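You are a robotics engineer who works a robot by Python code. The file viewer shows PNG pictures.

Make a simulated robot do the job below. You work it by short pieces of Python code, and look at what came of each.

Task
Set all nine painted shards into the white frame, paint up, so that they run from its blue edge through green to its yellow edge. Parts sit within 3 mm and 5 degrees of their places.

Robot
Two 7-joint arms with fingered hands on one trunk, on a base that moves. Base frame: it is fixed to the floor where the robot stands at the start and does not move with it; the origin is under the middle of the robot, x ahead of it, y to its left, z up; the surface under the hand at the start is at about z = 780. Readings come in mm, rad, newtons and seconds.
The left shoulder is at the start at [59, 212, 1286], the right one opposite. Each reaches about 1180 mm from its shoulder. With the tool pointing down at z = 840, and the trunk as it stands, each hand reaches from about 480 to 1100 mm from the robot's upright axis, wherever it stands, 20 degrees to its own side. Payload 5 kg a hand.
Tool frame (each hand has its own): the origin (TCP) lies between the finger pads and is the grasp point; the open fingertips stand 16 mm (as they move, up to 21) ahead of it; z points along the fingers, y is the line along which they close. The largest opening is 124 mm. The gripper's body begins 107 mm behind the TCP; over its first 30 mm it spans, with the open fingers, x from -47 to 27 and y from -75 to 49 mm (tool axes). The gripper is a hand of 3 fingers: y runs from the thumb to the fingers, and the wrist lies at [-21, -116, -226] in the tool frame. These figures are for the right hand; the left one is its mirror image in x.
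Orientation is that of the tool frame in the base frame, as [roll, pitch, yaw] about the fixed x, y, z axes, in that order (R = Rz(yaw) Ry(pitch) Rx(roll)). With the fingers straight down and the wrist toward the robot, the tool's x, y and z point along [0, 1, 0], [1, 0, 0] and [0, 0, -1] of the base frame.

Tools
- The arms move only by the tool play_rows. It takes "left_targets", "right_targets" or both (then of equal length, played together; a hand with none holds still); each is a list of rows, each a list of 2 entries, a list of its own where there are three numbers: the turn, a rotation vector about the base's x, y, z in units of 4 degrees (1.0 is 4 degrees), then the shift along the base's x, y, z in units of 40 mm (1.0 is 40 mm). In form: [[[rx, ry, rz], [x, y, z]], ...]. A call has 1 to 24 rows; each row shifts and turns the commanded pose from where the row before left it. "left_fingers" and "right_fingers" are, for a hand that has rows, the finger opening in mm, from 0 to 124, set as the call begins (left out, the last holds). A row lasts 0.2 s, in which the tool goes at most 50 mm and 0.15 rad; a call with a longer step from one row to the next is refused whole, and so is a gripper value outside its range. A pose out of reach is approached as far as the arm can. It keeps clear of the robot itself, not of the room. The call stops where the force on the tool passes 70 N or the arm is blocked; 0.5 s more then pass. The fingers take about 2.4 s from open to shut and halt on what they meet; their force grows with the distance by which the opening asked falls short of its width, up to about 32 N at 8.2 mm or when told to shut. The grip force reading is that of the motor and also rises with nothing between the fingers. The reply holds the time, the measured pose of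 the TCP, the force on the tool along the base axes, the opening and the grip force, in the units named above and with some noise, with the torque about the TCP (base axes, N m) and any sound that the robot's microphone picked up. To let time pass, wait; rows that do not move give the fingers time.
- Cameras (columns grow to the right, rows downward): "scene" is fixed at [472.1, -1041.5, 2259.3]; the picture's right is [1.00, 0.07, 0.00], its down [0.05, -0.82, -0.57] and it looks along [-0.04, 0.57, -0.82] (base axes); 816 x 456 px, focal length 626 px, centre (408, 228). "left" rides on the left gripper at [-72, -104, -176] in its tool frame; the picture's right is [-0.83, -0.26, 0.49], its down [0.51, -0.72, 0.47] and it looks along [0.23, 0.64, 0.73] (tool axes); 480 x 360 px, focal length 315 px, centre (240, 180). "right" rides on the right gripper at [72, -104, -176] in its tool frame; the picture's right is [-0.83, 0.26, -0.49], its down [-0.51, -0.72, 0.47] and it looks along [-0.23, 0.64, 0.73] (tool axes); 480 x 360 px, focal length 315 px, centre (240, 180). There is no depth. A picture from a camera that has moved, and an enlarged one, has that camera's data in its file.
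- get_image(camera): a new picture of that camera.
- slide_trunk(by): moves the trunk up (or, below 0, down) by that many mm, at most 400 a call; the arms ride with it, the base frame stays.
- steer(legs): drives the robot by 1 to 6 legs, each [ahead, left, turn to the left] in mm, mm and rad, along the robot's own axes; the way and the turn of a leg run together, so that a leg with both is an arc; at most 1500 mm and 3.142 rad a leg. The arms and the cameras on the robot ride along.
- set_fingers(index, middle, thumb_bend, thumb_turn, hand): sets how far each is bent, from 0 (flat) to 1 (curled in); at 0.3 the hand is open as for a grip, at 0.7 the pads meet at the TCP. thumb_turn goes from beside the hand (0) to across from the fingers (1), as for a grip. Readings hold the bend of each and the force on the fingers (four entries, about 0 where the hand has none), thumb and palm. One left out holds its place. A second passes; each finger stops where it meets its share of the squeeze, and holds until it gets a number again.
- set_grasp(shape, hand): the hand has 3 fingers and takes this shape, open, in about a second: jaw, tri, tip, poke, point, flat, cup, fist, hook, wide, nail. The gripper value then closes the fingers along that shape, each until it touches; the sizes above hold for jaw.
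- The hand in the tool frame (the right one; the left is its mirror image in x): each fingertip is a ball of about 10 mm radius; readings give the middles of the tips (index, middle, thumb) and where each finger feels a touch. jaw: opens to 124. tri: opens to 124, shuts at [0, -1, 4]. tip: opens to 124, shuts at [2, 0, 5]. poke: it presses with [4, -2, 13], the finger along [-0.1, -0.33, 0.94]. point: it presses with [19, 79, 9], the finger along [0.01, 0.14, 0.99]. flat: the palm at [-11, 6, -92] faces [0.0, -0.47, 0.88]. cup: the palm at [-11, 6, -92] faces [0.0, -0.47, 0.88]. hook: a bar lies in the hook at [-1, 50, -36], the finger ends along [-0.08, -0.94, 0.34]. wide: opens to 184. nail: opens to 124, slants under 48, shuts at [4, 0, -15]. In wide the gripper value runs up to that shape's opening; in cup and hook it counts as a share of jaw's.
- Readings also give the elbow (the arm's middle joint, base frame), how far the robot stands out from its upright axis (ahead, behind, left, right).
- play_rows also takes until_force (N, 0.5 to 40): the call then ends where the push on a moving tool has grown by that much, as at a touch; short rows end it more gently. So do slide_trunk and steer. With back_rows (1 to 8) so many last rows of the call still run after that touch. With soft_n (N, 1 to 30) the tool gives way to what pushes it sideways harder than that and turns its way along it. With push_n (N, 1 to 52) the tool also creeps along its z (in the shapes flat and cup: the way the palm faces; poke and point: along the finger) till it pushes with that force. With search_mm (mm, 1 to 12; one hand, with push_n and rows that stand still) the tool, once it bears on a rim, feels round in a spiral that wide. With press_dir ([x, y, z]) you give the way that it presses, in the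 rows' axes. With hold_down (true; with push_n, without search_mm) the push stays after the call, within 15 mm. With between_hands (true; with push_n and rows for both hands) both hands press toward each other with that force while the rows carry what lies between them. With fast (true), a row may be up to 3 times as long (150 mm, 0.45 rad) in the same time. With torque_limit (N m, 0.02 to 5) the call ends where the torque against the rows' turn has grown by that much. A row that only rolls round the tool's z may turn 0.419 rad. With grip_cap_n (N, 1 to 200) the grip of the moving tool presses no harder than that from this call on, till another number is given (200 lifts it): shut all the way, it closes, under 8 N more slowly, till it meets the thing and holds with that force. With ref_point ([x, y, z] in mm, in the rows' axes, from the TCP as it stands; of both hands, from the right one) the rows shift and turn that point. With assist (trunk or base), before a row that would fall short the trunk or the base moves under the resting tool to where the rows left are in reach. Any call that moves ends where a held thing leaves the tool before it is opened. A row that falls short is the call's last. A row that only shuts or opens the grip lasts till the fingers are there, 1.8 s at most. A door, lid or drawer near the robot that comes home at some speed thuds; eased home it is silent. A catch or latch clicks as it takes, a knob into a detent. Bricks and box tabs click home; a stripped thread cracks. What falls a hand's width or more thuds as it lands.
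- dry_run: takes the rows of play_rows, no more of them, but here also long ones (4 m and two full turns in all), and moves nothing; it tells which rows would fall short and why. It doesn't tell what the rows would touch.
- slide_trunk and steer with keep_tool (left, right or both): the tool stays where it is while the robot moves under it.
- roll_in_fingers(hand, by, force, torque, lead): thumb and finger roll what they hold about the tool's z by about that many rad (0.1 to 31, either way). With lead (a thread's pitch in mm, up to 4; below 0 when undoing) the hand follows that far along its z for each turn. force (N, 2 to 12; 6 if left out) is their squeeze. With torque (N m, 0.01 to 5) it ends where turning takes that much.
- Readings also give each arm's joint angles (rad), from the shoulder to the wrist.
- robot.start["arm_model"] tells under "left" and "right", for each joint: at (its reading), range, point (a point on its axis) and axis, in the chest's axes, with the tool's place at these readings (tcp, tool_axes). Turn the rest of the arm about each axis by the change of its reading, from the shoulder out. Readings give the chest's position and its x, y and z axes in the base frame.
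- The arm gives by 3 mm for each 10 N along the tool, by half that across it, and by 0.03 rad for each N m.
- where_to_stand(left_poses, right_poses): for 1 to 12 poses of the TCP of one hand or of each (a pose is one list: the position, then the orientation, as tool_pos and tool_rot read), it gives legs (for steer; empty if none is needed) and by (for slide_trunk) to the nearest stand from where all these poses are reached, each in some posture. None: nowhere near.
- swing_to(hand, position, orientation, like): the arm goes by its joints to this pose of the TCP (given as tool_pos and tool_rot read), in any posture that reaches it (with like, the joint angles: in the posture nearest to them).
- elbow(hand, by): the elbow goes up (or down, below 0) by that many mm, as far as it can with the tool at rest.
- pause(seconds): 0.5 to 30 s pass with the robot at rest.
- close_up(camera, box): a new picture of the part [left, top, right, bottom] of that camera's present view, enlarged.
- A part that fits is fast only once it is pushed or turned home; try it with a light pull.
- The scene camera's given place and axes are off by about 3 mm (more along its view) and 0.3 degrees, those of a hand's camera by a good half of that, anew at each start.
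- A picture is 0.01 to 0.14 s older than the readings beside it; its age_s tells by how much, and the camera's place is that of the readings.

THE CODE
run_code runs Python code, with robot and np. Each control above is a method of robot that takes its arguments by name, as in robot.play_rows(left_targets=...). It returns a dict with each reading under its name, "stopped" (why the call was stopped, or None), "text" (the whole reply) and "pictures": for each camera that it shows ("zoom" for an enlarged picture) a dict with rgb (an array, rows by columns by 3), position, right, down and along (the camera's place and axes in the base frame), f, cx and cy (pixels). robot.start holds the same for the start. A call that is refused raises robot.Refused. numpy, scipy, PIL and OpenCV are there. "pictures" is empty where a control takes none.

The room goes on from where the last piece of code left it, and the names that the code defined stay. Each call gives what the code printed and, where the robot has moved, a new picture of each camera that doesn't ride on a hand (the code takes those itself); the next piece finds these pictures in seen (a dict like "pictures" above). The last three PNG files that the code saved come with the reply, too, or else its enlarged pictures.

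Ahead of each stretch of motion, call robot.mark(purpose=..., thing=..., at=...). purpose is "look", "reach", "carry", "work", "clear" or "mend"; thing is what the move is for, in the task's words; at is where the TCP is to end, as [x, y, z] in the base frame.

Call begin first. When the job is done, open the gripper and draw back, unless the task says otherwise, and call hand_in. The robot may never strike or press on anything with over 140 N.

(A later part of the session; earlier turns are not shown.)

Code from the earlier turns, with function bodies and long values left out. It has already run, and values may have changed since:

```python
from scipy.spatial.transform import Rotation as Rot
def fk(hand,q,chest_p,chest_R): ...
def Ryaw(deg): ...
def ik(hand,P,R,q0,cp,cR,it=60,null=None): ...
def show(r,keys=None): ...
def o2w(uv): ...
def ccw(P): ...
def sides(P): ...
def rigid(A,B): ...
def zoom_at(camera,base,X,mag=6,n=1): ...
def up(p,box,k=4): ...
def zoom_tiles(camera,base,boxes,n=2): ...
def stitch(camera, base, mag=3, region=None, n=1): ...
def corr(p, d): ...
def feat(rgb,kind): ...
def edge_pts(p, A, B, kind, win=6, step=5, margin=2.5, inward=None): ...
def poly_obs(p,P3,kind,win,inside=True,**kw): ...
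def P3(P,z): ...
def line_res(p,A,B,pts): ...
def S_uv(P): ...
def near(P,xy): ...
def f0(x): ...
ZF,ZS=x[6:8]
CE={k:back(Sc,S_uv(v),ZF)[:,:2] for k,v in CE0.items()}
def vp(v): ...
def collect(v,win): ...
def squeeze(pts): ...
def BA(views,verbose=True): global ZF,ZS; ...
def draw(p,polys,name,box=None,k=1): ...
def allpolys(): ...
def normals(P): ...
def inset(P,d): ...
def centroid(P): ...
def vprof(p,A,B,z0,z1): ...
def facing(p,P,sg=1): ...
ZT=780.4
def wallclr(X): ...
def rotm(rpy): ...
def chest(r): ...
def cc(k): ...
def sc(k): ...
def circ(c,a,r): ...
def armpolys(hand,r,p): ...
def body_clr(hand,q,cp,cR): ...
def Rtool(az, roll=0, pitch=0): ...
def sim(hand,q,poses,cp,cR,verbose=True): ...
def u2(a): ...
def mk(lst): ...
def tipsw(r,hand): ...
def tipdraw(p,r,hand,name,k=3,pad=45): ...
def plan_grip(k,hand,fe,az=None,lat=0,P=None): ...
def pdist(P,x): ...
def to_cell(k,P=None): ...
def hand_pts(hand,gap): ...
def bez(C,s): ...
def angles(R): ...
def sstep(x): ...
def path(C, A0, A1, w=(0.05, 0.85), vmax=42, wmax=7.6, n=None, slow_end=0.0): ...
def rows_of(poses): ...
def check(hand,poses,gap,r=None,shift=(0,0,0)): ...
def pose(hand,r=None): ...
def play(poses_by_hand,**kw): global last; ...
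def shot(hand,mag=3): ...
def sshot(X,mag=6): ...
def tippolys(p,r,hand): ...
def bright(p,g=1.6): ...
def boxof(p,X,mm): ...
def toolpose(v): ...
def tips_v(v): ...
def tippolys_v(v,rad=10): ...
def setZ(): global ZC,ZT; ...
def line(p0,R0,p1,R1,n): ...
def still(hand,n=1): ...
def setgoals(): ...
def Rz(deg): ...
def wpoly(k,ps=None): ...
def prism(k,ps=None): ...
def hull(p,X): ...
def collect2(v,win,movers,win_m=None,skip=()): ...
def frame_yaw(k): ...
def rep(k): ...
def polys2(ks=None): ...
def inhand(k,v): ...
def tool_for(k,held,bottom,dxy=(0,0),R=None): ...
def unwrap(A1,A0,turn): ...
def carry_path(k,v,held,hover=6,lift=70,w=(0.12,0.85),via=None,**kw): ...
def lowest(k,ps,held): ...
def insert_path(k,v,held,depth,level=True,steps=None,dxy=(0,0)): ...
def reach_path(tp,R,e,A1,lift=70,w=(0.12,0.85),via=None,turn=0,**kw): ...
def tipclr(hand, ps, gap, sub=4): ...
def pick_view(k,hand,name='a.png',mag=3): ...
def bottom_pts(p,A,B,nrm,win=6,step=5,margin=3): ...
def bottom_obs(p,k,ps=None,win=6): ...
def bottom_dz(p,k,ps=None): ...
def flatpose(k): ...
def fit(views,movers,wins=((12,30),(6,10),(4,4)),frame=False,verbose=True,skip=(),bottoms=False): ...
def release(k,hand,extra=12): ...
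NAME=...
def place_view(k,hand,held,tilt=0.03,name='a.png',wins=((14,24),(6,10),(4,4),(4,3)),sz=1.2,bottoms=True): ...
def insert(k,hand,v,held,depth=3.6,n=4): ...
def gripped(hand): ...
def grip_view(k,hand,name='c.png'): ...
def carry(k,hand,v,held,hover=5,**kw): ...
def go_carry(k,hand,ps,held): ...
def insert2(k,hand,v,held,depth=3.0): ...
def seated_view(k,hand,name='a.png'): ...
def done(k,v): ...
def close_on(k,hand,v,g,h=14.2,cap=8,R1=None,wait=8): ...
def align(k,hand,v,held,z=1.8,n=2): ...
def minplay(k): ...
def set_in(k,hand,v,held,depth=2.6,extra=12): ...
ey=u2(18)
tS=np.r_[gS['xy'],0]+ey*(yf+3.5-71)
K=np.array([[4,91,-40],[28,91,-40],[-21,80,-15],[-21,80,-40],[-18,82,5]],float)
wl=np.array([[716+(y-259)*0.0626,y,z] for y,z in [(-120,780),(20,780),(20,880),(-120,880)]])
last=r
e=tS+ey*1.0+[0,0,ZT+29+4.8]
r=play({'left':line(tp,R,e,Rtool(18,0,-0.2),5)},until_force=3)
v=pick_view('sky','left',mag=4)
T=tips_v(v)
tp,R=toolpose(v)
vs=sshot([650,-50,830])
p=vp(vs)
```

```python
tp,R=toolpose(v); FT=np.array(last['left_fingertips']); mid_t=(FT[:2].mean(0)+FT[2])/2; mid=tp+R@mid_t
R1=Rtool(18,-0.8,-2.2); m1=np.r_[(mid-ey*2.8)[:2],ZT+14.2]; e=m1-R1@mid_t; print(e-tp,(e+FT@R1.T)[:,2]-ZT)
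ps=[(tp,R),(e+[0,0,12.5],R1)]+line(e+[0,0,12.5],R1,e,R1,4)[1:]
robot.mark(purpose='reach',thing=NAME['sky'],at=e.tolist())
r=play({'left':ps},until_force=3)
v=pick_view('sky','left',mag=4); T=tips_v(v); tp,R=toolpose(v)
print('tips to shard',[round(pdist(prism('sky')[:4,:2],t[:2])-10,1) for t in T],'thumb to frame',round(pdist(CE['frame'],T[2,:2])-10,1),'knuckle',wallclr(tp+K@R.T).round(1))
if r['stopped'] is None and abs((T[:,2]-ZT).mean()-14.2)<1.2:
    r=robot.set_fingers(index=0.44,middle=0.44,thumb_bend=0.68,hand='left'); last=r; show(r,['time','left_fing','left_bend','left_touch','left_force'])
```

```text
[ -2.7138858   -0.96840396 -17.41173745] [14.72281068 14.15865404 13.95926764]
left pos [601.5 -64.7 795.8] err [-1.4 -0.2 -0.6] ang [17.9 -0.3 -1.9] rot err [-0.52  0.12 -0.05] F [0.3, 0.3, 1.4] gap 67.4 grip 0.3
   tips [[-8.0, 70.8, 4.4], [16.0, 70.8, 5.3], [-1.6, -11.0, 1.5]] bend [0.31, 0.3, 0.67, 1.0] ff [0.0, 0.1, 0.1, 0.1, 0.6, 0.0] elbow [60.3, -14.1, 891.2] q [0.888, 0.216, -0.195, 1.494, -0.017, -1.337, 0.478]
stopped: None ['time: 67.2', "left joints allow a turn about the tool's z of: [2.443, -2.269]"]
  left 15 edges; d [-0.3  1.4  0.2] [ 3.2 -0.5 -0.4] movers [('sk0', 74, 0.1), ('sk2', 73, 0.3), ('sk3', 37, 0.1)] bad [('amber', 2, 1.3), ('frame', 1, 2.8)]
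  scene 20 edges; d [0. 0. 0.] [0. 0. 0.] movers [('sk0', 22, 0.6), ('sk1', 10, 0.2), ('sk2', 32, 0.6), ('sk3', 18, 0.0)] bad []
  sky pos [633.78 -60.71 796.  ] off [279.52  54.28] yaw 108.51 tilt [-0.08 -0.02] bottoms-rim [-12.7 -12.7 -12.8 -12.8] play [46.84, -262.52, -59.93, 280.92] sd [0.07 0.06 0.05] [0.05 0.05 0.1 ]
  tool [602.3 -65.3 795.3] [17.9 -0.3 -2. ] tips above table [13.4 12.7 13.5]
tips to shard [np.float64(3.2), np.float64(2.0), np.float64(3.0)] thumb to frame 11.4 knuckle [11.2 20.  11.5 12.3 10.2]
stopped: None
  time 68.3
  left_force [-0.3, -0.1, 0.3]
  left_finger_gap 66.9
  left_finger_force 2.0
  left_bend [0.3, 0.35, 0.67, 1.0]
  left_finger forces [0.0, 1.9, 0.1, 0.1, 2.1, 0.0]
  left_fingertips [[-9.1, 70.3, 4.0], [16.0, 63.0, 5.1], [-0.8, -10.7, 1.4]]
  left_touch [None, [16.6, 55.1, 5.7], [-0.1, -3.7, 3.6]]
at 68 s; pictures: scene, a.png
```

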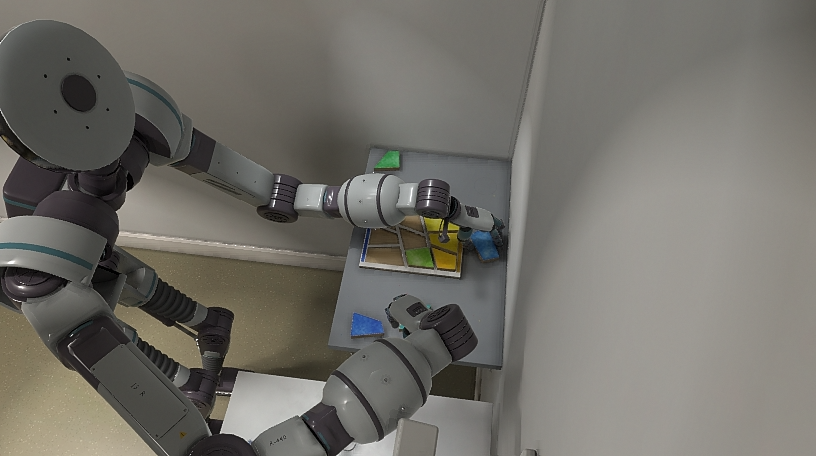

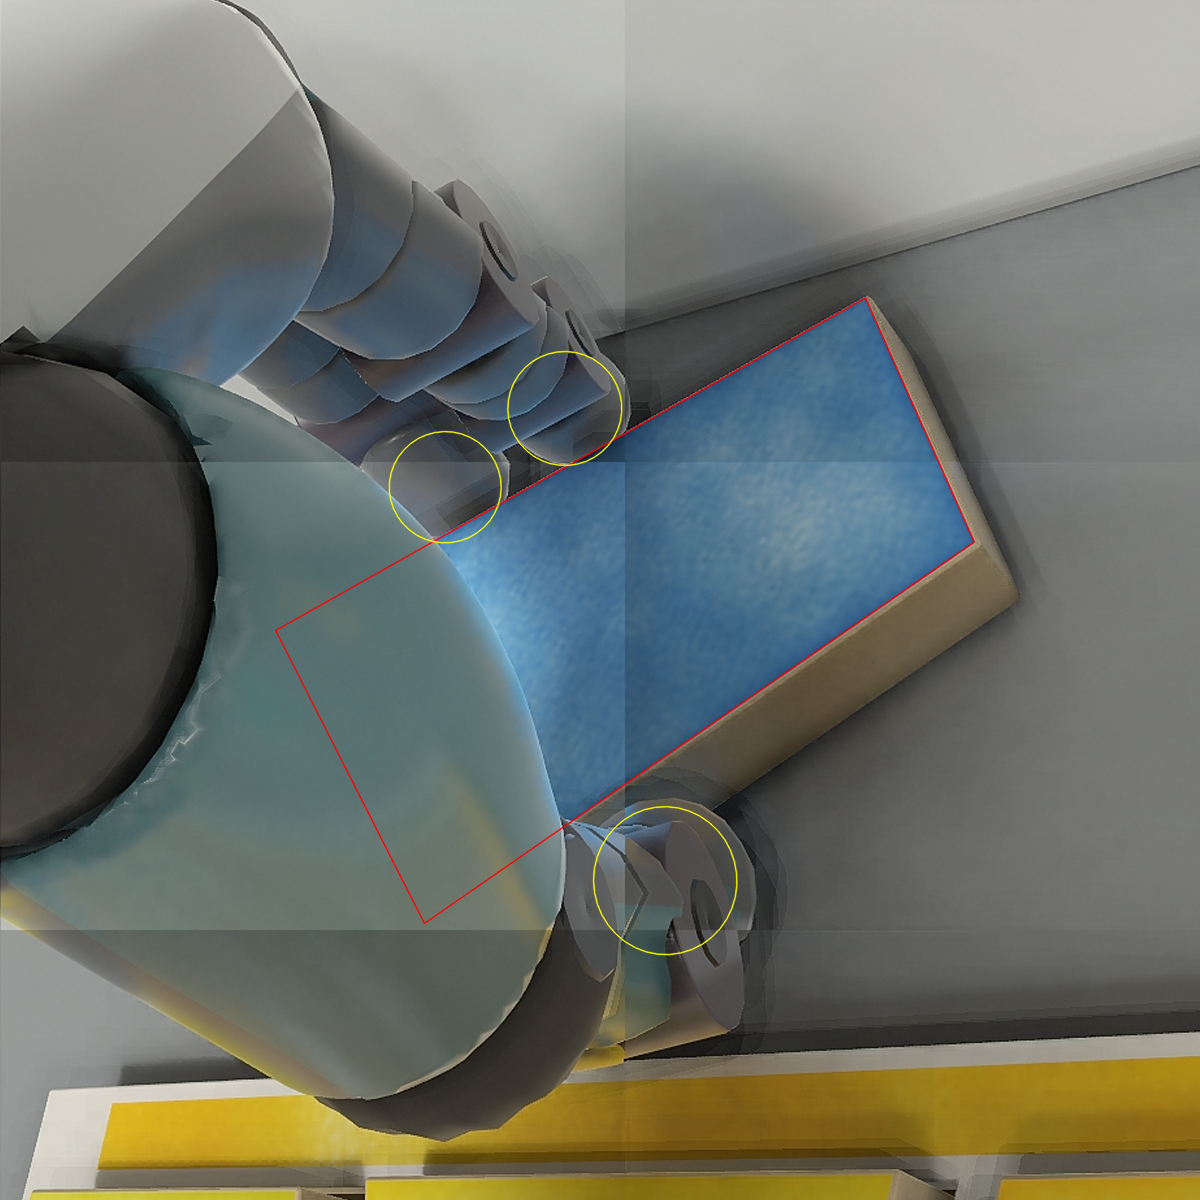

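```python
r=robot.pause(seconds=1.2); last=r; show(r,['time','left_fing','left_bend','left_touch','left_force'])
v,HELD=grip_view('sky','left')
```

```text
stopped: None
  time 69.5
  left_force [-0.8, -0.9, 0.0]
  left_finger_gap 66.8
  left_finger_force 1.9
  left_bend [0.3, 0.35, 0.67, 1.0]
  left_finger forces [0.0, 2.2, 0.1, 0.0, 2.2, 0.1]
  left_fingertips [[-9.1, 70.3, 4.0], [16.0, 63.0, 5.1], [-0.8, -10.7, 1.4]]
  left_touch [None, [16.0, 54.9, 4.9], [0.0, -2.3, 2.1]]
  left 15 edges; d [-0.2  1.2  0.2] [ 2.4 -0.6 -0.1] movers [('sk0', 73, 0.1), ('sk2', 62, 0.1), ('sk3', 37, 0.1)] bad [('frame', 1, 2.9)]
  scene 20 edges; d [0. 0. 0.] [0. 0. 0.] movers [('sk0', 25, 0.4), ('sk1', 10, 0.1), ('sk2', 31, 0.4), ('sk3', 18, 0.3)] bad []
  sky pos [630.69 -61.4  795.63] off [276.55  53.63] yaw 110.43 tilt [-0.2  -0.15] bottoms-rim [-13.1 -12.9 -13.2 -13.3] play [45.93, -260.55, -60.13, 277.16] sd [0.1  0.08 0.17] [0.17 0.14 0.14]
  held [-5.1 28.3  0.4] tips above table [13.6 12.4 13.5] touch [None, [16.0, 54.9, 4.9], [0.0, -2.3, 2.1]]
at 70 s; pictures: scene, c.png
```

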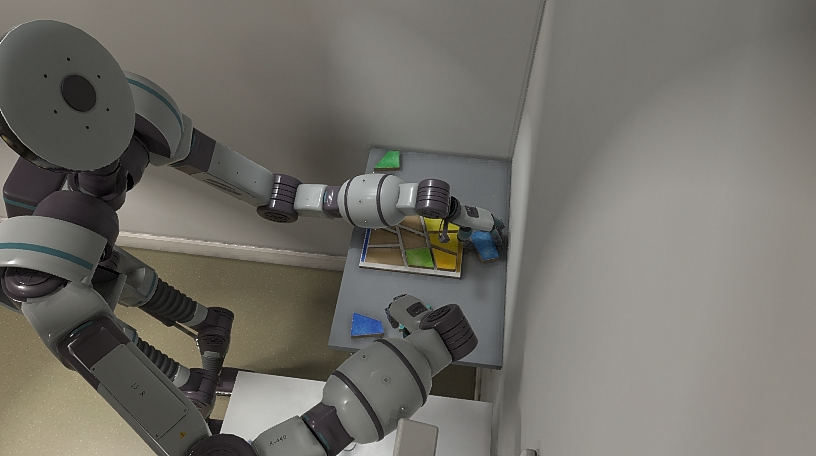

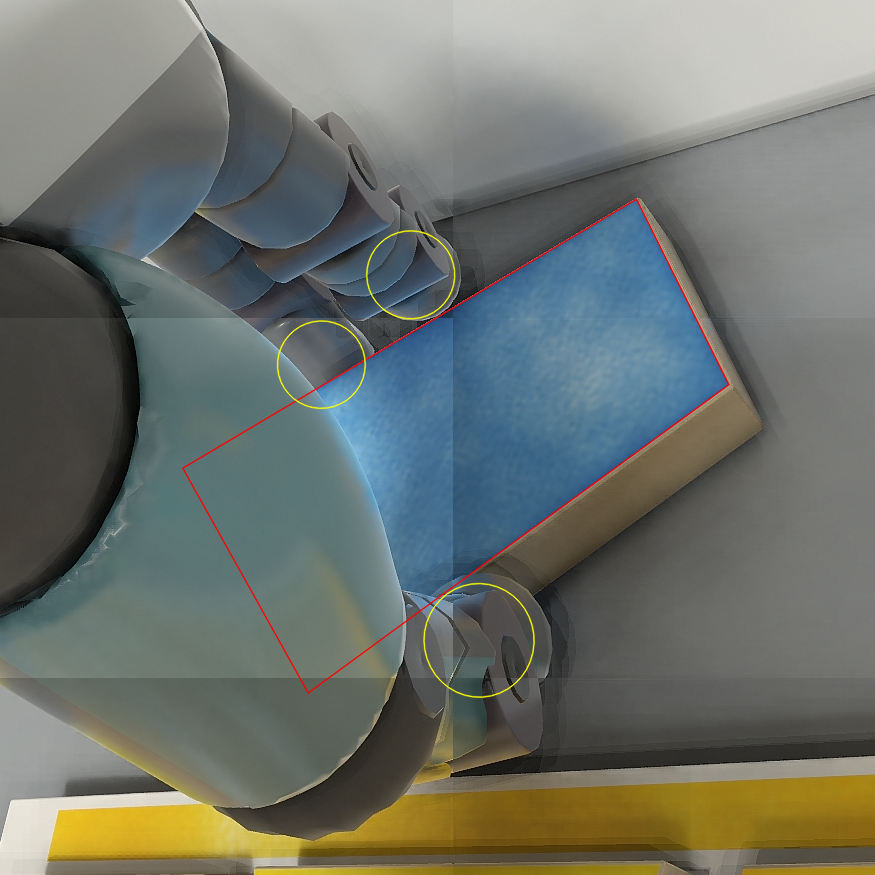

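```python
r=robot.set_fingers(index=0.46,hand='left'); last=r; show(r,['time','left_fing','left_bend','left_touch','left_force'])
print([l for l in last['text'].split('\n') if not l.startswith(('right_','left_','trunk travel','robot x','stands out','chest'))])
v,HELD=grip_view('sky','left')
```

```text
stopped: None
  time 70.4
  left_force [-0.6, -0.4, 0.6]
  left_finger_gap 66.1
  left_finger_force 3.3
  left_bend [0.31, 0.35, 0.68, 1.0]
  left_finger forces [0.0, 2.8, 0.1, 0.1, 3.0, 0.0]
  left_fingertips [[-9.4, 71.1, 2.9], [16.5, 63.9, 5.0], [-1.5, -8.6, 0.4]]
  left_touch [None, [16.5, 55.8, 4.8], [0.0, -0.2, 2.2]]
['time: 70.4']
  left 15 edges; d [-0.2  1.2  0.3] [ 2.5 -0.8 -0.2] movers [('sk0', 70, 0.1), ('sk2', 61, 0.1), ('sk3', 37, 0.2)] bad [('frame', 1, 2.7)]
  scene 21 edges; d [0. 0. 0.] [0. 0. 0.] movers [('sk0', 30, 0.3), ('sk1', 10, 0.2), ('sk2', 32, 0.4), ('sk3', 18, 0.3)] bad []
  sky pos [632.03 -61.18 795.67] off [277.98  53.86] yaw 111.33 tilt [-0.33 -0.19] bottoms-rim [-13.  -12.8 -13.3 -13.3] play [46.24, -262.74, -60.45, 278.19] sd [0.1  0.08 0.17] [0.18 0.14 0.14]
  held [-5.3 29.7  0.5] tips above table [14.8 12.6 14.6] touch [None, [16.5, 55.8, 4.8], [0.0, -0.2, 2.2]]
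at 70 s; pictures: scene, c.png
```

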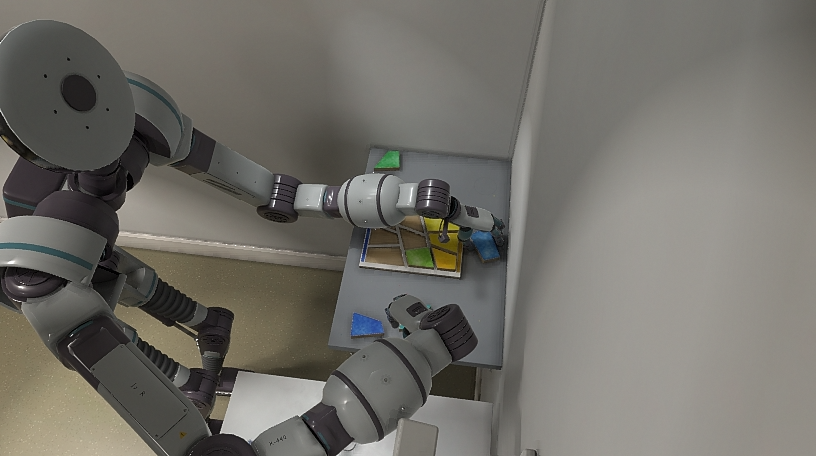

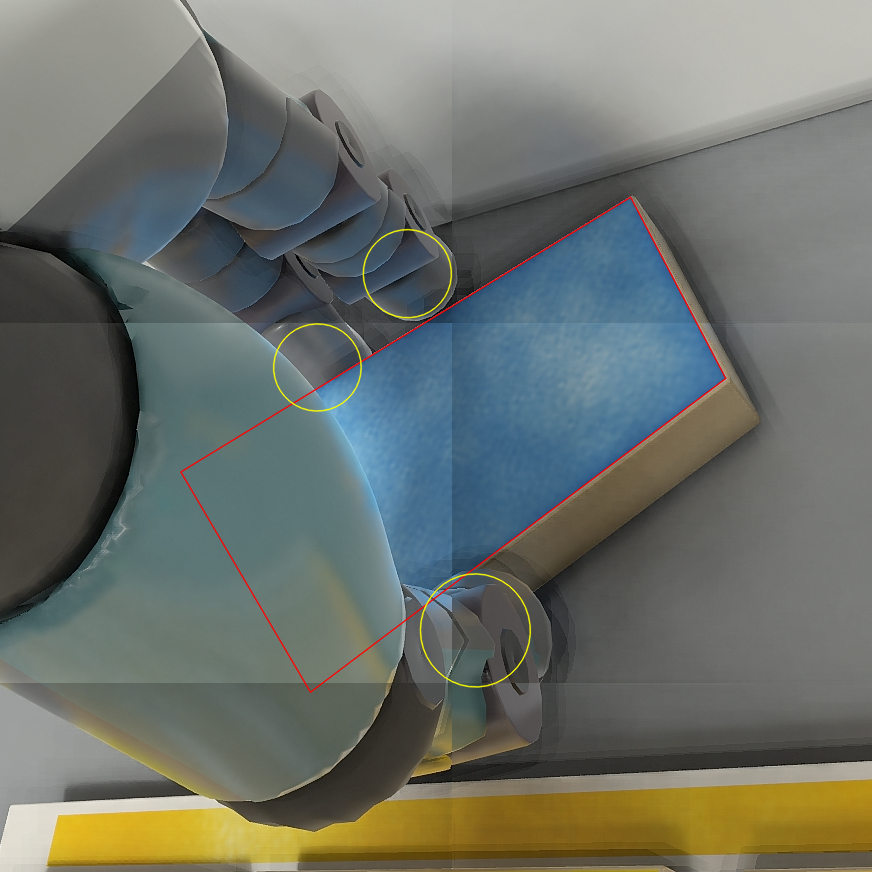

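```python
r=robot.pause(seconds=1.0); last=r; show(r,['time','left_fing','left_bend','left_touch','left_force'])
v,HELD=grip_view('sky','left')
```

```text
stopped: None
  time 71.4
  left_force [0.2, 0.3, 0.2]
  left_finger_gap 66.5
  left_finger_force 2.2
  left_bend [0.32, 0.35, 0.68, 1.0]
  left_finger forces [0.1, 2.2, 0.0, 0.1, 2.3, 0.0]
  left_fingertips [[-9.4, 71.1, 2.9], [16.5, 63.9, 5.0], [0.2, -9.6, 1.0]]
  left_touch [None, [16.0, 56.1, 5.1], [0.5, -2.1, 1.8]]
  left 15 edges; d [-0.2  1.2  0.3] [ 2.5 -0.8 -0.1] movers [('sk0', 73, 0.1), ('sk2', 62, 0.1), ('sk3', 37, 0.1)] bad [('frame', 1, 2.7)]
  scene 20 edges; d [0. 0. 0.] [0. 0. 0.] movers [('sk0', 32, 0.3), ('sk1', 10, 0.2), ('sk2', 31, 0.4), ('sk3', 18, 0.3)] bad []
  sky pos [631.01 -60.86 795.55] off [276.86  54.15] yaw 110.09 tilt [-0.18 -0.1 ] bottoms-rim [-13.1 -13.1 -13.3 -13.3] play [46.48, -260.69, -60.53, 277.58] sd [0.1  0.08 0.18] [0.17 0.14 0.14]
  held [-4.8 28.7  0.5] tips above table [14.7 12.5 13.9] touch [None, [16.0, 56.1, 5.1], [0.5, -2.1, 1.8]]
at 71 s; pictures: scene, c.png
```

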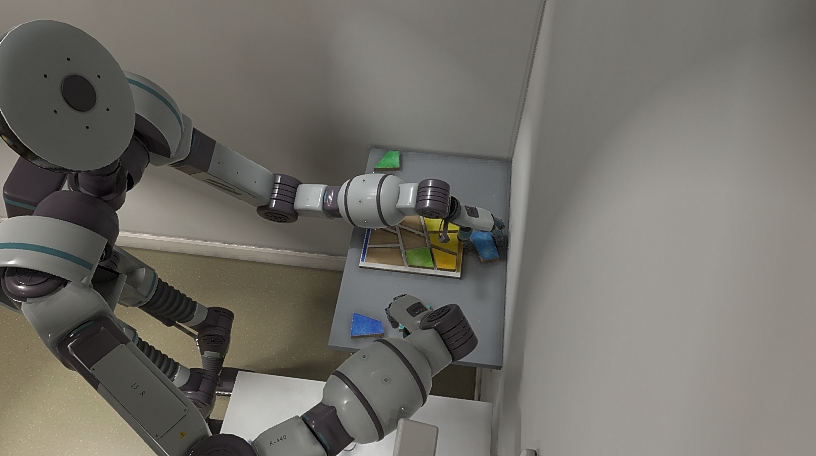

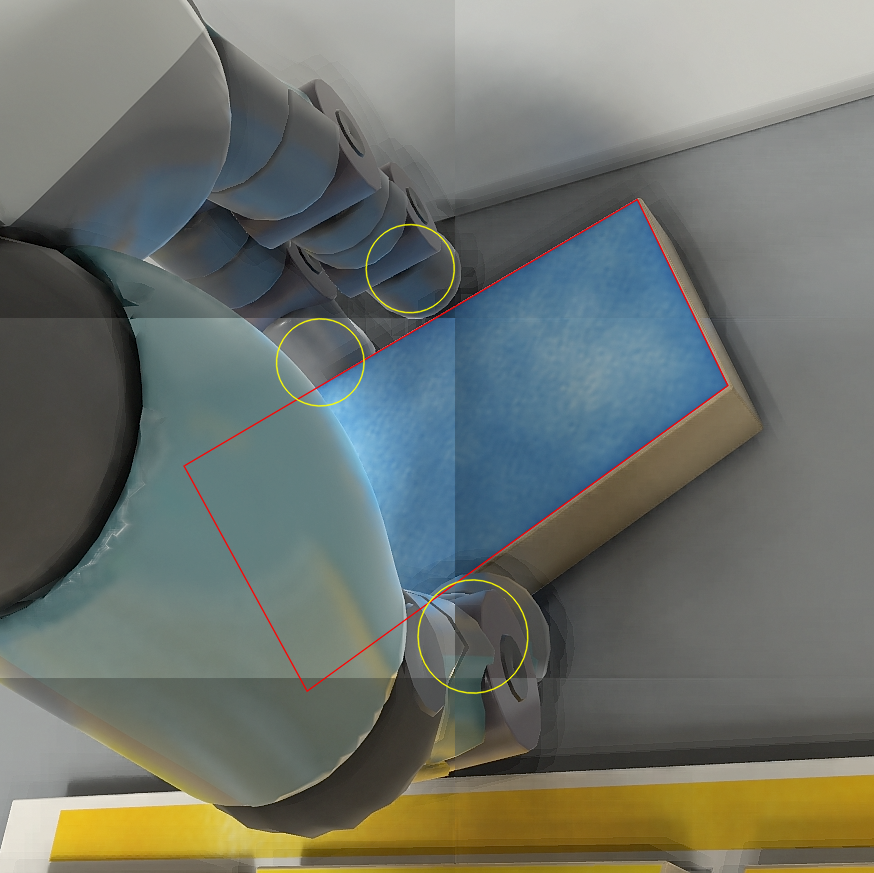

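```python
r=robot.play_rows(left_targets=[[[0,0,0],[0,0,0]]],grip_cap_n=16); last=r; show(r,['time','left_fing','left_bend'])
r=robot.set_fingers(index=0.5,hand='left'); last=r; show(r,['time','left_fing','left_bend','left_touch','left_force'])
v,HELD=grip_view('sky','left')
```

```text
stopped: None
  time 72.1
  left_finger_gap 57.8
  left_finger_force 5.8
  left_bend [0.37, 0.36, 0.68, 1.0]
  left_finger forces [5.4, 0.9, 0.0, 0.0, 6.1, 0.1]
  left_fingertips [[-9.1, 61.7, 4.8], [16.5, 63.1, 4.4], [-1.8, -11.5, 1.9]]
stopped: None
  time 73.0
  left_force [-0.3, 0.1, 2.4]
  left_finger_gap 56.7
  left_finger_force 10.1
  left_bend [0.38, 0.37, 0.68, 1.0]
  left_finger forces [7.0, 2.4, 0.0, 0.0, 10.8, 0.0]
  left_fingertips [[-8.9, 58.6, 4.9], [16.3, 61.3, 5.2], [1.1, -12.7, 2.7]]
  left_touch [[-9.0, 52.1, 4.8], [16.4, 53.3, 4.2], [1.0, -5.6, 3.6]]
  left 15 edges; d [-1.   1.5  1.8] [ 2.  -0.9 -0.1] movers [('sk0', 64, 0.0), ('sk2', 59, 0.2), ('sk3', 40, 0.1)] bad [('amber', 2, 1.2), ('frame', 1, 2.6)]
  scene 20 edges; d [0. 0. 0.] [0. 0. 0.] movers [('sk0', 31, 0.3), ('sk1', 9, 0.2), ('sk2', 27, 0.4), ('sk3', 18, 0.3)] bad []
  sky pos [626.98 -61.34 796.36] off [273.13  53.84] yaw 107.46 tilt [-1.71 -0.72] bottoms-rim [-11.8 -11.2 -13.3 -13.3] play [46.08, -257.31, -59.82, 275.07] sd [0.1  0.08 0.18] [0.18 0.14 0.13]
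  held [-4.  25.1  0.6] tips above table [13.3 13.2 13.2] touch [[-9.0, 52.1, 4.8], [16.4, 53.3, 4.2], [1.0, -5.6, 3.6]]
at 73 s; pictures: scene, c.png
```

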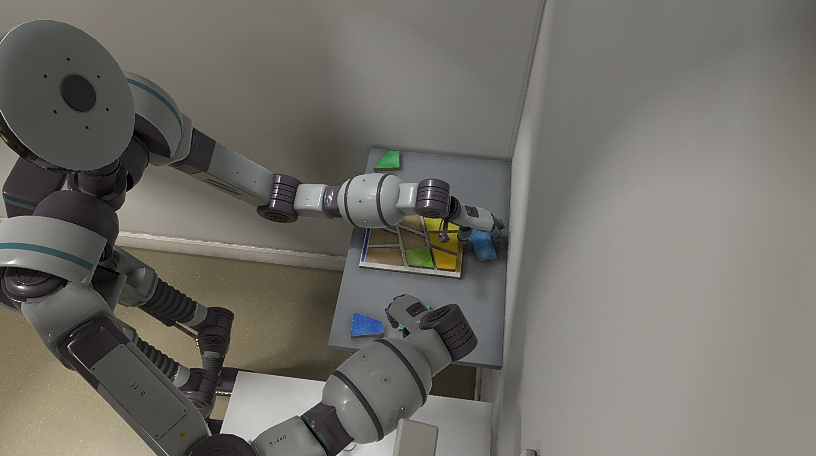

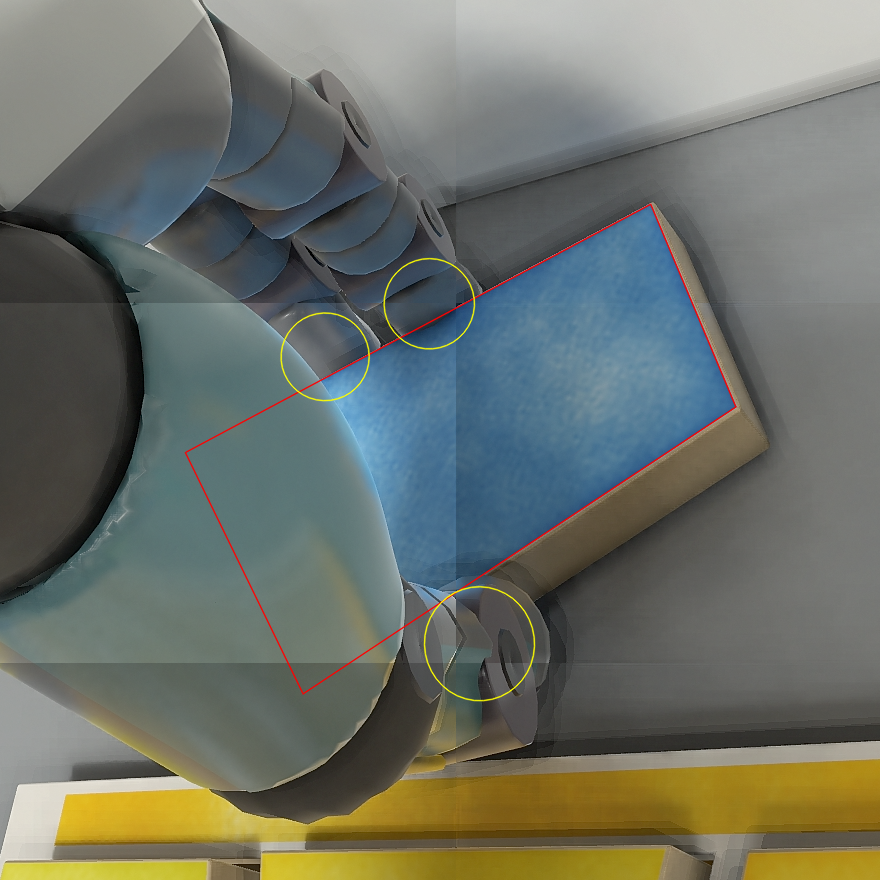

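```python
ps=carry('sky','left',v,HELD,lift=75,vmax=36,wmax=7.4,w=(0.12,0.88))
print('wall clr of shard',min(wallclr(prism('sky',(p+R@HELD[0],R@HELD[1]))).min() for p,R in ps).round(1),'knuckles',min(wallclr(p+K@R.T).min() for p,R in ps).round(1))
if len(ps)<=25:
    v,vs,H2=go_carry('sky','left',ps,HELD)
```

```text
left rows 21 max step 27.4 6.9 err 0 {'el': 71, 'bul': 124, 'wr': 173, 'cam': 156, 'hand': 30} elbow [-26. 154. 921.] [ 0.74  0.6  -0.28  1.78  1.29 -1.62 -1.08]
[(627, -63, 779), (626, -63, 788), (615, -65, 813), (599, -69, 825), (584, -74, 831), (570, -78, 835), (556, -83, 838), (542, -87, 840), (529, -91, 842), (515, -94, 843), (501, -98, 844), (487, -101, 844), (473, -104, 844), (458, -106, 844), (443, -108, 843), (427, -110, 842), (410, -112, 839), (392, -114, 836), (373, -115, 829), (358, -117, 815), (354, -117, 802), (354, -117, 797)]
every row is in reach
wall clr of shard 27.7 knuckles 10.6
left pos [362.5 -93.5 814.2] err [ 1.8 -0.2 -0.2] ang [-89.4  -0.2  -0.3] rot err [-0.23 -0.06  0.13] F [-0.1, -0.1, 0.2] gap 56.7 grip 8.3
   tips [[-8.9, 58.6, 4.9], [16.3, 61.3, 5.2], [1.1, -13.2, 2.8]] bend [0.38, 0.37, 0.68, 1.0] ff [6.8, 2.3, 0.0, 0.1, 8.8, 0.0] elbow [-25.4, 158.5, 923.8] q [0.74, 0.614, -0.286, 1.77, 1.302, -1.609, -1.08]
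stopped: None ['time: 77.6', "left joints allow a turn about the tool's z of: [2.443, -3.491]"]
[[-9.0, 51.1, 5.0], [15.8, 52.9, 4.9], [0.2, -4.5, 3.5]]
  left 27 edges; d [-0.7  0.6 -0.2] [-0.3  0.4 -1.7] movers [('sk0', 65, 0.3), ('sk2', 59, 0.0), ('sk3', 40, 0.0), ('skB2', 54, 0.3)] bad []
  scene 30 edges; d [0. 0. 0.] [0. 0. 0.] movers [('sk0', 25, 0.3), ('sk1', 22, 0.2), ('sk2', 16, 0.3), ('sk3', 16, 0.1)] bad []
  sky pos [ 358.74 -118.4   813.35] off [ 2.01 -0.19] yaw 0.66 tilt [-0.55  0.52] bottoms-rim [4.3 5.4 4.7 3.9] play [0.42, -1.35, 0.95, 2.86] sd [0.04 0.06 0.09] [0.12 0.14 0.09]
  tool [362.8 -93.3 814.3] held shift [-0.28 -0.05  0.42] [-0.37  0.49 -0.55] tips-rim [17.  16.8 18.9]
at 78 s; pictures: scene, a.png, b.png
```

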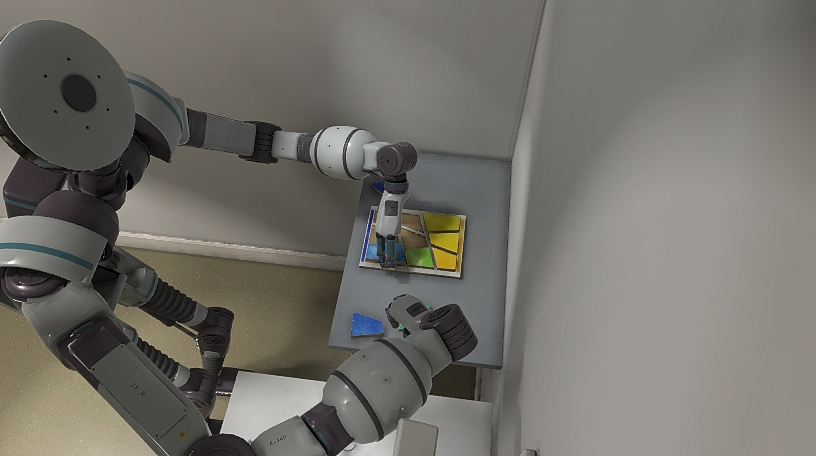

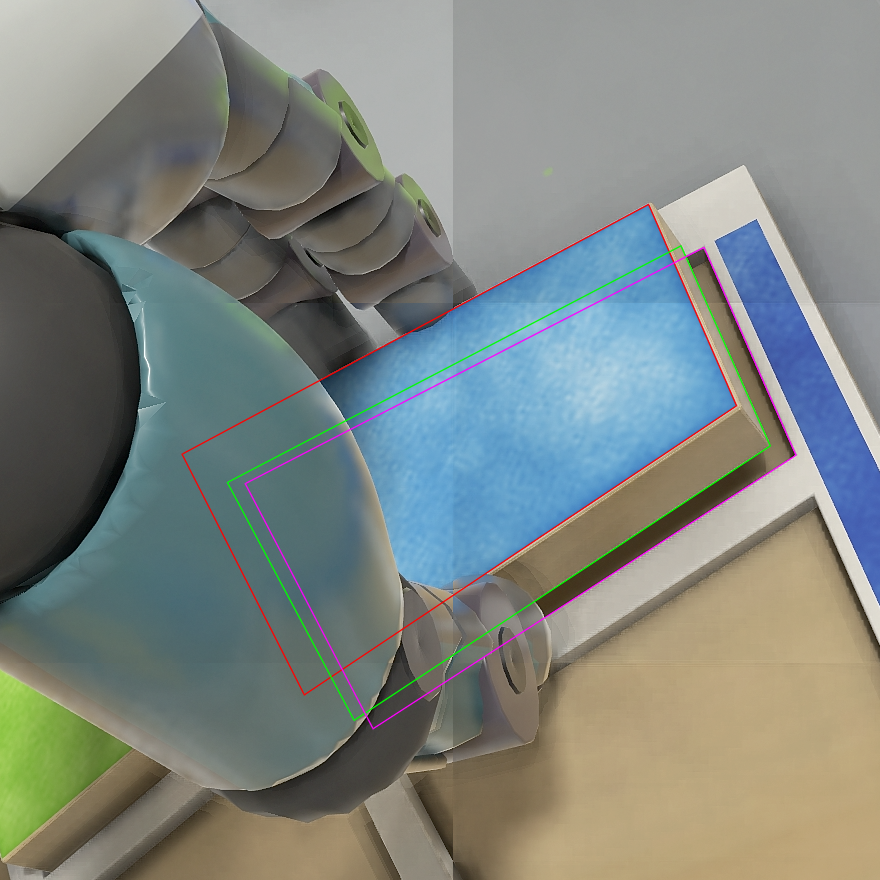

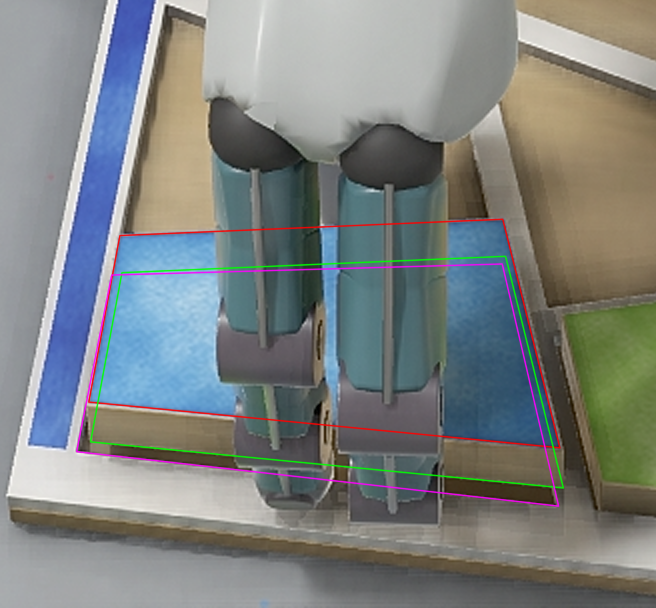

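```python
v,H=align('sky','left',v,H2,z=1.6)
if minplay('sky')>-0.1:
    v,H,dz=insert('sky','left',v,H,depth=2.0,n=3)
    print('dz',dz)
```

```text
left pos [360.7 -93.  810.4] err [-0.5  0.4 -1.1] ang [-90.1   0.3   0.3] rot err [ 0.04 -0.04  0.04] F [0.9, -0.5, -0.3] gap 56.7 grip 9.2
   tips [[-8.9, 58.6, 4.9], [16.3, 61.3, 5.2], [1.1, -13.2, 2.8]] bend [0.38, 0.37, 0.68, 1.0] ff [6.7, 2.2, 0.0, 0.0, 8.9, 0.0] elbow [-24.9, 156.6, 924.5] q [0.744, 0.614, -0.297, 1.765, 1.3, -1.616, -1.082]
stopped: None ['time: 78.5', "left joints allow a turn about the tool's z of: [2.443, -3.491]"]
  left 26 edges; d [-1.1  0.4 -0.5] [ 1.7 -0.2 -2.6] movers [('sk0', 65, 0.2), ('sk2', 60, 0.1), ('sk3', 40, 0.1)] bad []
  scene 29 edges; d [0. 0. 0.] [0. 0. 0.] movers [('sk0', 25, 0.3), ('sk1', 22, 0.2), ('sk2', 17, 0.4), ('sk3', 16, 0.2)] bad []
  sky pos [ 357.15 -118.54  810.31] off [ 0.3  -0.17] yaw 0.17 tilt [-0.08  0.03] bottoms-rim [1.5 1.6 1.6 1.5] play [0.75, 0.68, 1.12, 1.32] sd [0.04 0.06 0.09] [0.12 0.14 0.09]
  tool [361.4 -93.5 811.4] held shift [-0.01  0.04 -0.03] [-0.01  0.03 -0.02] tips-rim [13.7 13.3 16.1]
left pos [360.5 -93.  809.8] err [-0.7  0.3  1.9] ang [-90.    0.2   0.1] rot err [-0.2  -0.13  0.12] F [-0.2, -1.3, 0.7] gap 57.0 grip 7.7
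   tips [[-10.2, 57.4, 5.2], [16.3, 59.9, 4.9], [-2.0, -14.7, 3.4]] bend [0.39, 0.38, 0.67, 1.0] ff [6.5, 1.8, 0.1, 0.1, 6.7, 0.0] elbow [-24.6, 155.7, 924.5] q [0.742, 0.614, -0.297, 1.765, 1.3, -1.614, -1.086]
stopped: stopped in row 3 (left hand): the force on the tool changed by as much as was asked; the commanded pose now lies on the row's line, as far along as the tool got ['time: 79.8', "left joints allow a turn about the tool's z of: [2.443, -3.491]", "stopped in row 3 (left hand): the force on the tool changed by as much as was asked; the commanded pose now lies on the row's line, as far along as the tool got"]
  left 23 edges; d [-1.7  0.8 -0.2] [-1.8  1.3 -2.1] movers [('sk0', 65, 0.3), ('sk2', 57, 0.1), ('sk3', 40, 0.1)] bad []
  scene 29 edges; d [0. 0. 0.] [0. 0. 0.] movers [('sk0', 25, 0.3), ('sk1', 22, 0.2), ('sk2', 17, 0.4), ('sk3', 16, 0.4)] bad [('c00', 3, 1.4)]
  sky pos [ 355.84 -117.26  808.75] off [-0.91  0.88] yaw 0.73 tilt [-0.47  0.74] bottoms-rim [-0.1  0.8 -0.1 -0.7] play [1.25, 1.14, -0.48, -0.15] sd [0.04 0.06 0.09] [0.12 0.15 0.09]
  tool [360.7 -94.  810.2] held shift [-0.59 -1.8   0.34] [-0.58  0.34 -0.61] tips-rim [12.3 12.4 14.2]
dz 0.8262628854115519
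at 80 s; pictures: scene, a.png, b.png
```

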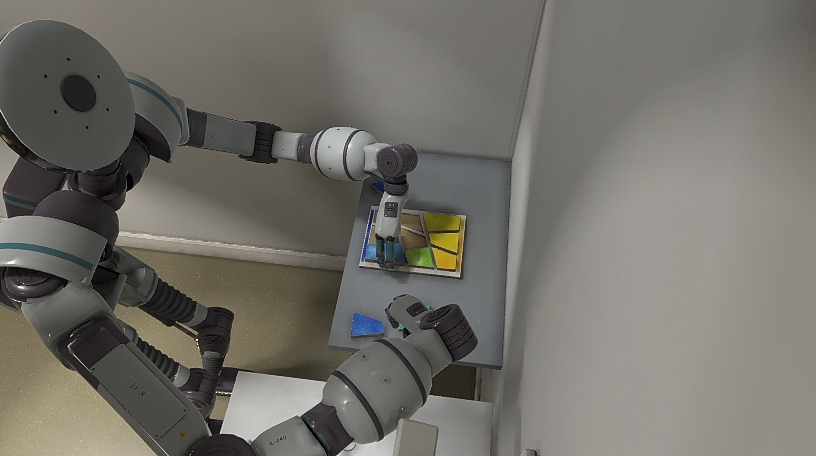

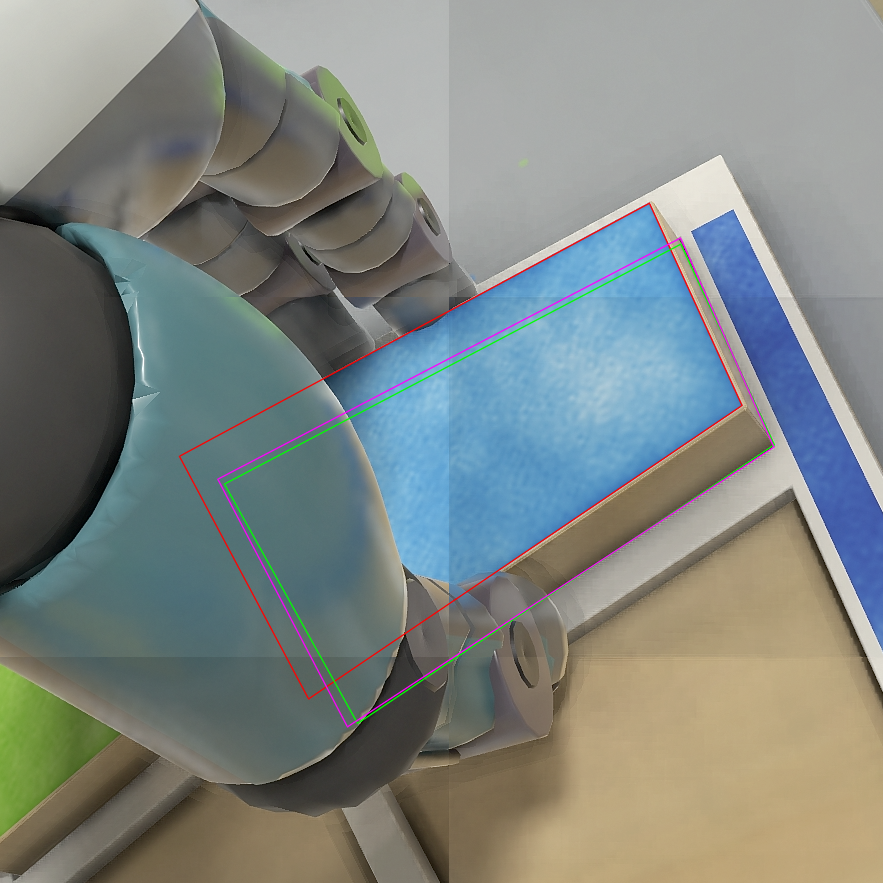

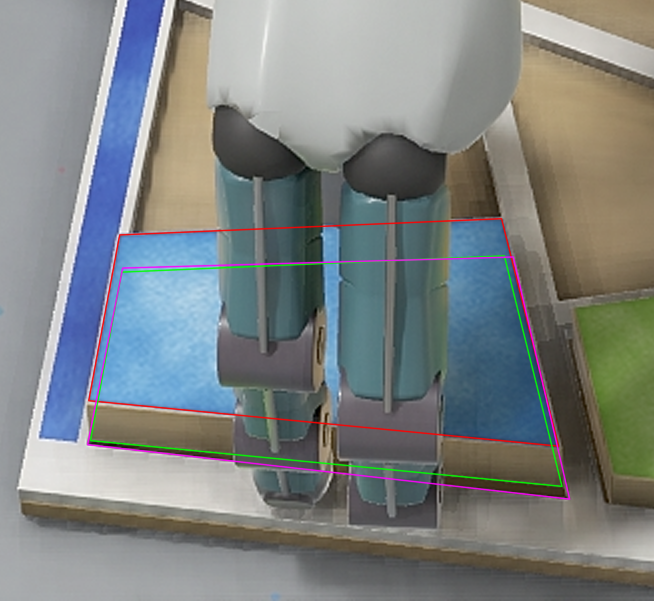

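```python
k='sky'; tp,R=toolpose(v); Rg=Rot.from_euler('x',-2.0,degrees=True).as_matrix()@Rz(frame_yaw(k)); Rm=Rot.from_euler('x',-0.8,degrees=True).as_matrix()@Rz(frame_yaw(k))
a=tool_for(k,H,ZF+0.7,np.array([0,-0.2])+Rm[:2,2]*16.15,Rm); b=tool_for(k,H,ZF-0.4,np.array([0,-0.2])+Rg[:2,2]*16.15,Rg)
FT=np.array(last['left_fingertips']); print((b[0]+FT@b[1].T)[:,2]-ZF,(b[0]-tp).round(2))
robot.mark(purpose='carry',thing=NAME[k],at=b[0].tolist())
r=play({'left':[(tp,R),a,a,b]})
v,vs,H=place_view(k,'left',H,wins=((14,14),(4,4),(4,3)),sz=0.5,tilt=0.01,bottoms=False)
```

```text
[12.65541919 12.68882982 12.94232444] [ 1.34 -0.8  -0.95]
left pos [361.5 -95.1 807.8] err [-0.6 -0.3 -1.4] ang [-91.    0.6  -0.8] rot err [ 0.35 -0.12 -0.23] F [-2.7, 0.2, 0.3] gap 57.0 grip 7.8
   tips [[-10.2, 57.4, 5.2], [16.3, 59.9, 4.9], [-0.2, -15.0, 3.2]] bend [0.39, 0.38, 0.67, 1.0] ff [5.9, 2.1, 0.1, 0.1, 7.3, 0.1] elbow [-22.7, 157.0, 923.8] q [0.747, 0.611, -0.295, 1.747, 1.321, -1.621, -1.107]
stopped: None ['time: 80.9', "left joints allow a turn about the tool's z of: [2.443, -3.491]"]
  left 24 edges; d [-2.3  1.2 -0.7] [-0.8 -0.4 -3.1] movers [('sk0', 65, 0.3), ('sk2', 59, 0.1), ('sk3', 40, 0.0)] bad []
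  scene 30 edges; d [0. 0. 0.] [0. 0. 0.] movers [('sk0', 26, 0.6), ('sk1', 22, 0.2), ('sk2', 16, 0.3), ('sk3', 15, 0.1)] bad []
  sky pos [ 357.22 -117.28  808.35] off [0.   0.74] yaw -1.30 tilt [1.3  1.49] bottoms-rim [ 1.4 -0.8 -2.1  0.1] play [0.46, 0.45, -0.69, 0.43] sd [0.04 0.06 0.09] [0.12 0.15 0.09]
  tool [361.7 -94.2 809.3] held shift [ 0.79 -0.15 -0.02] [ 0.23 -1.37  1.03] tips-rim [12.5 12.5 13.3]
at 81 s; pictures: scene, a.png, b.png
```

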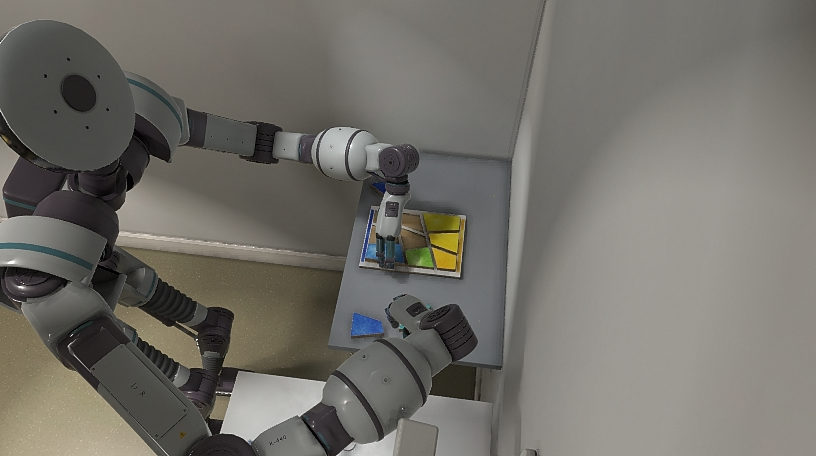

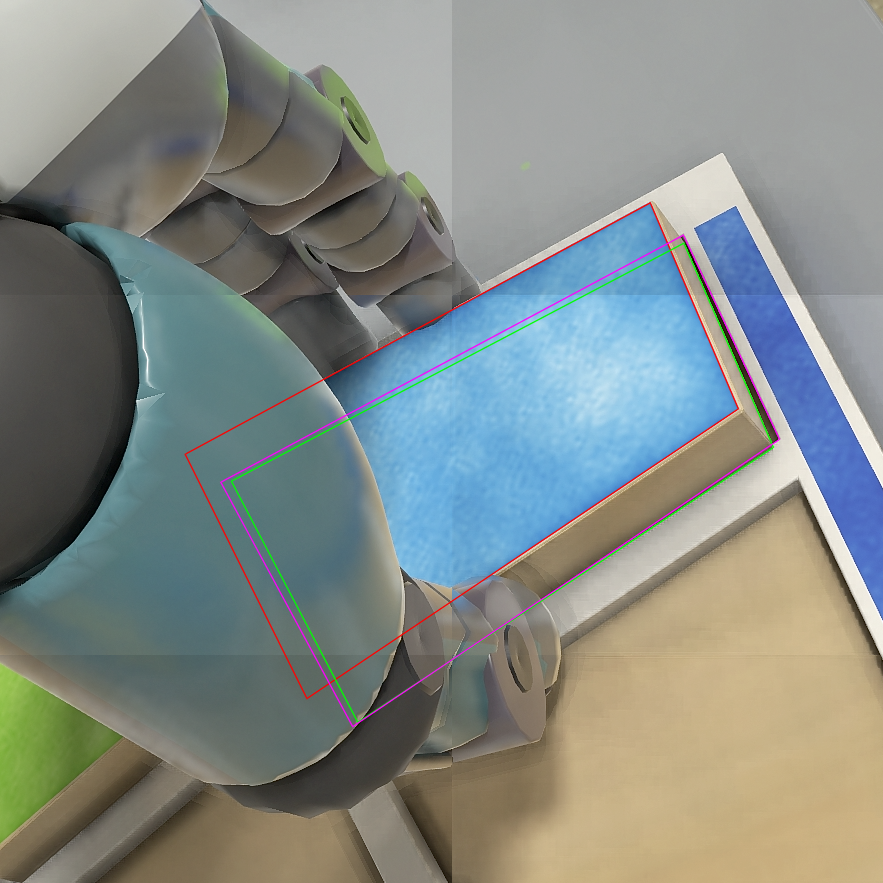

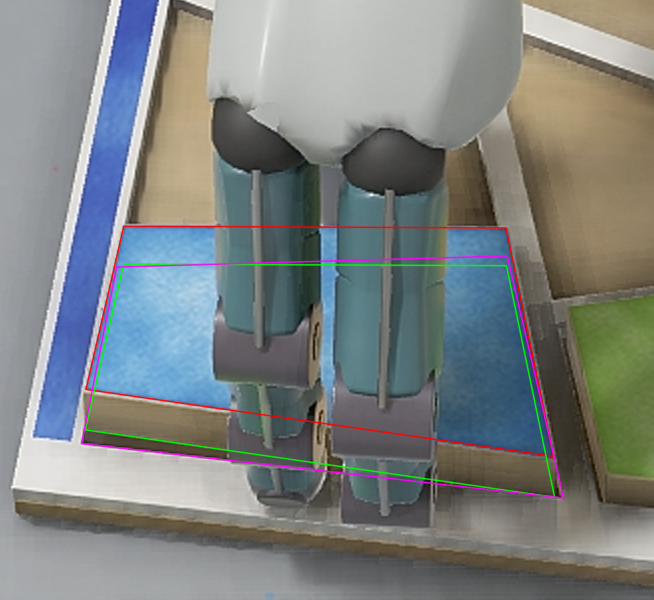

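```python
tp,R=toolpose(v)
robot.mark(purpose='mend',thing=NAME[k],at=(tp+[0,0,2.4]).tolist())
r=play({'left':line(tp,R,tp+[0,-0.5,2.4],R,2)})
v,vs,H=place_view(k,'left',H,wins=((14,14),(4,4),(4,3)),sz=0.5,tilt=0.02,bottoms=False)
```

```text
left pos [361.1 -92.8 811.8] err [-0.6  1.9  0.1] ang [-90.8   0.8  -0.7] rot err [0.2  0.2  0.19] F [-2.5, 0.7, -0.9] gap 57.0 grip 8.6
   tips [[-10.2, 57.4, 5.2], [16.3, 59.9, 4.9], [0.7, -14.0, 3.9]] bend [0.39, 0.38, 0.68, 1.0] ff [6.4, 1.5, 0.0, 0.1, 9.6, 0.0] elbow [-23.2, 156.2, 923.2] q [0.749, 0.611, -0.295, 1.751, 1.321, -1.623, -1.1]
stopped: None ['time: 81.6', "left joints allow a turn about the tool's z of: [2.443, -3.491]"]
  left 26 edges; d [-0.3  1.3 -0.3] [ 0.5  1.1 -1.5] movers [('sk0', 64, 0.2), ('sk2', 56, 0.2), ('sk3', 41, 0.1)] bad [('c02', 2, 4.3)]
  scene 30 edges; d [0. 0. 0.] [0. 0. 0.] movers [('sk0', 26, 0.4), ('sk1', 22, 0.2), ('sk2', 15, 0.2), ('sk3', 15, 0.2)] bad []
  sky pos [ 357.89 -117.1   810.52] off [-0.14  0.97] yaw -1.71 tilt [4.22 1.38] bottoms-rim [ 6.3 -1.4 -1.8  4.9] play [0.25, 0.52, -1.24, 0.25] sd [0.04 0.06 0.09] [0.12 0.14 0.09]
  tool [361.7 -93.9 812. ] held shift [0.64 0.13 0.41] [-0.12 -2.85  0.51] tips-rim [15.  15.  15.3]
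at 82 s; pictures: scene, a.png, b.png
```

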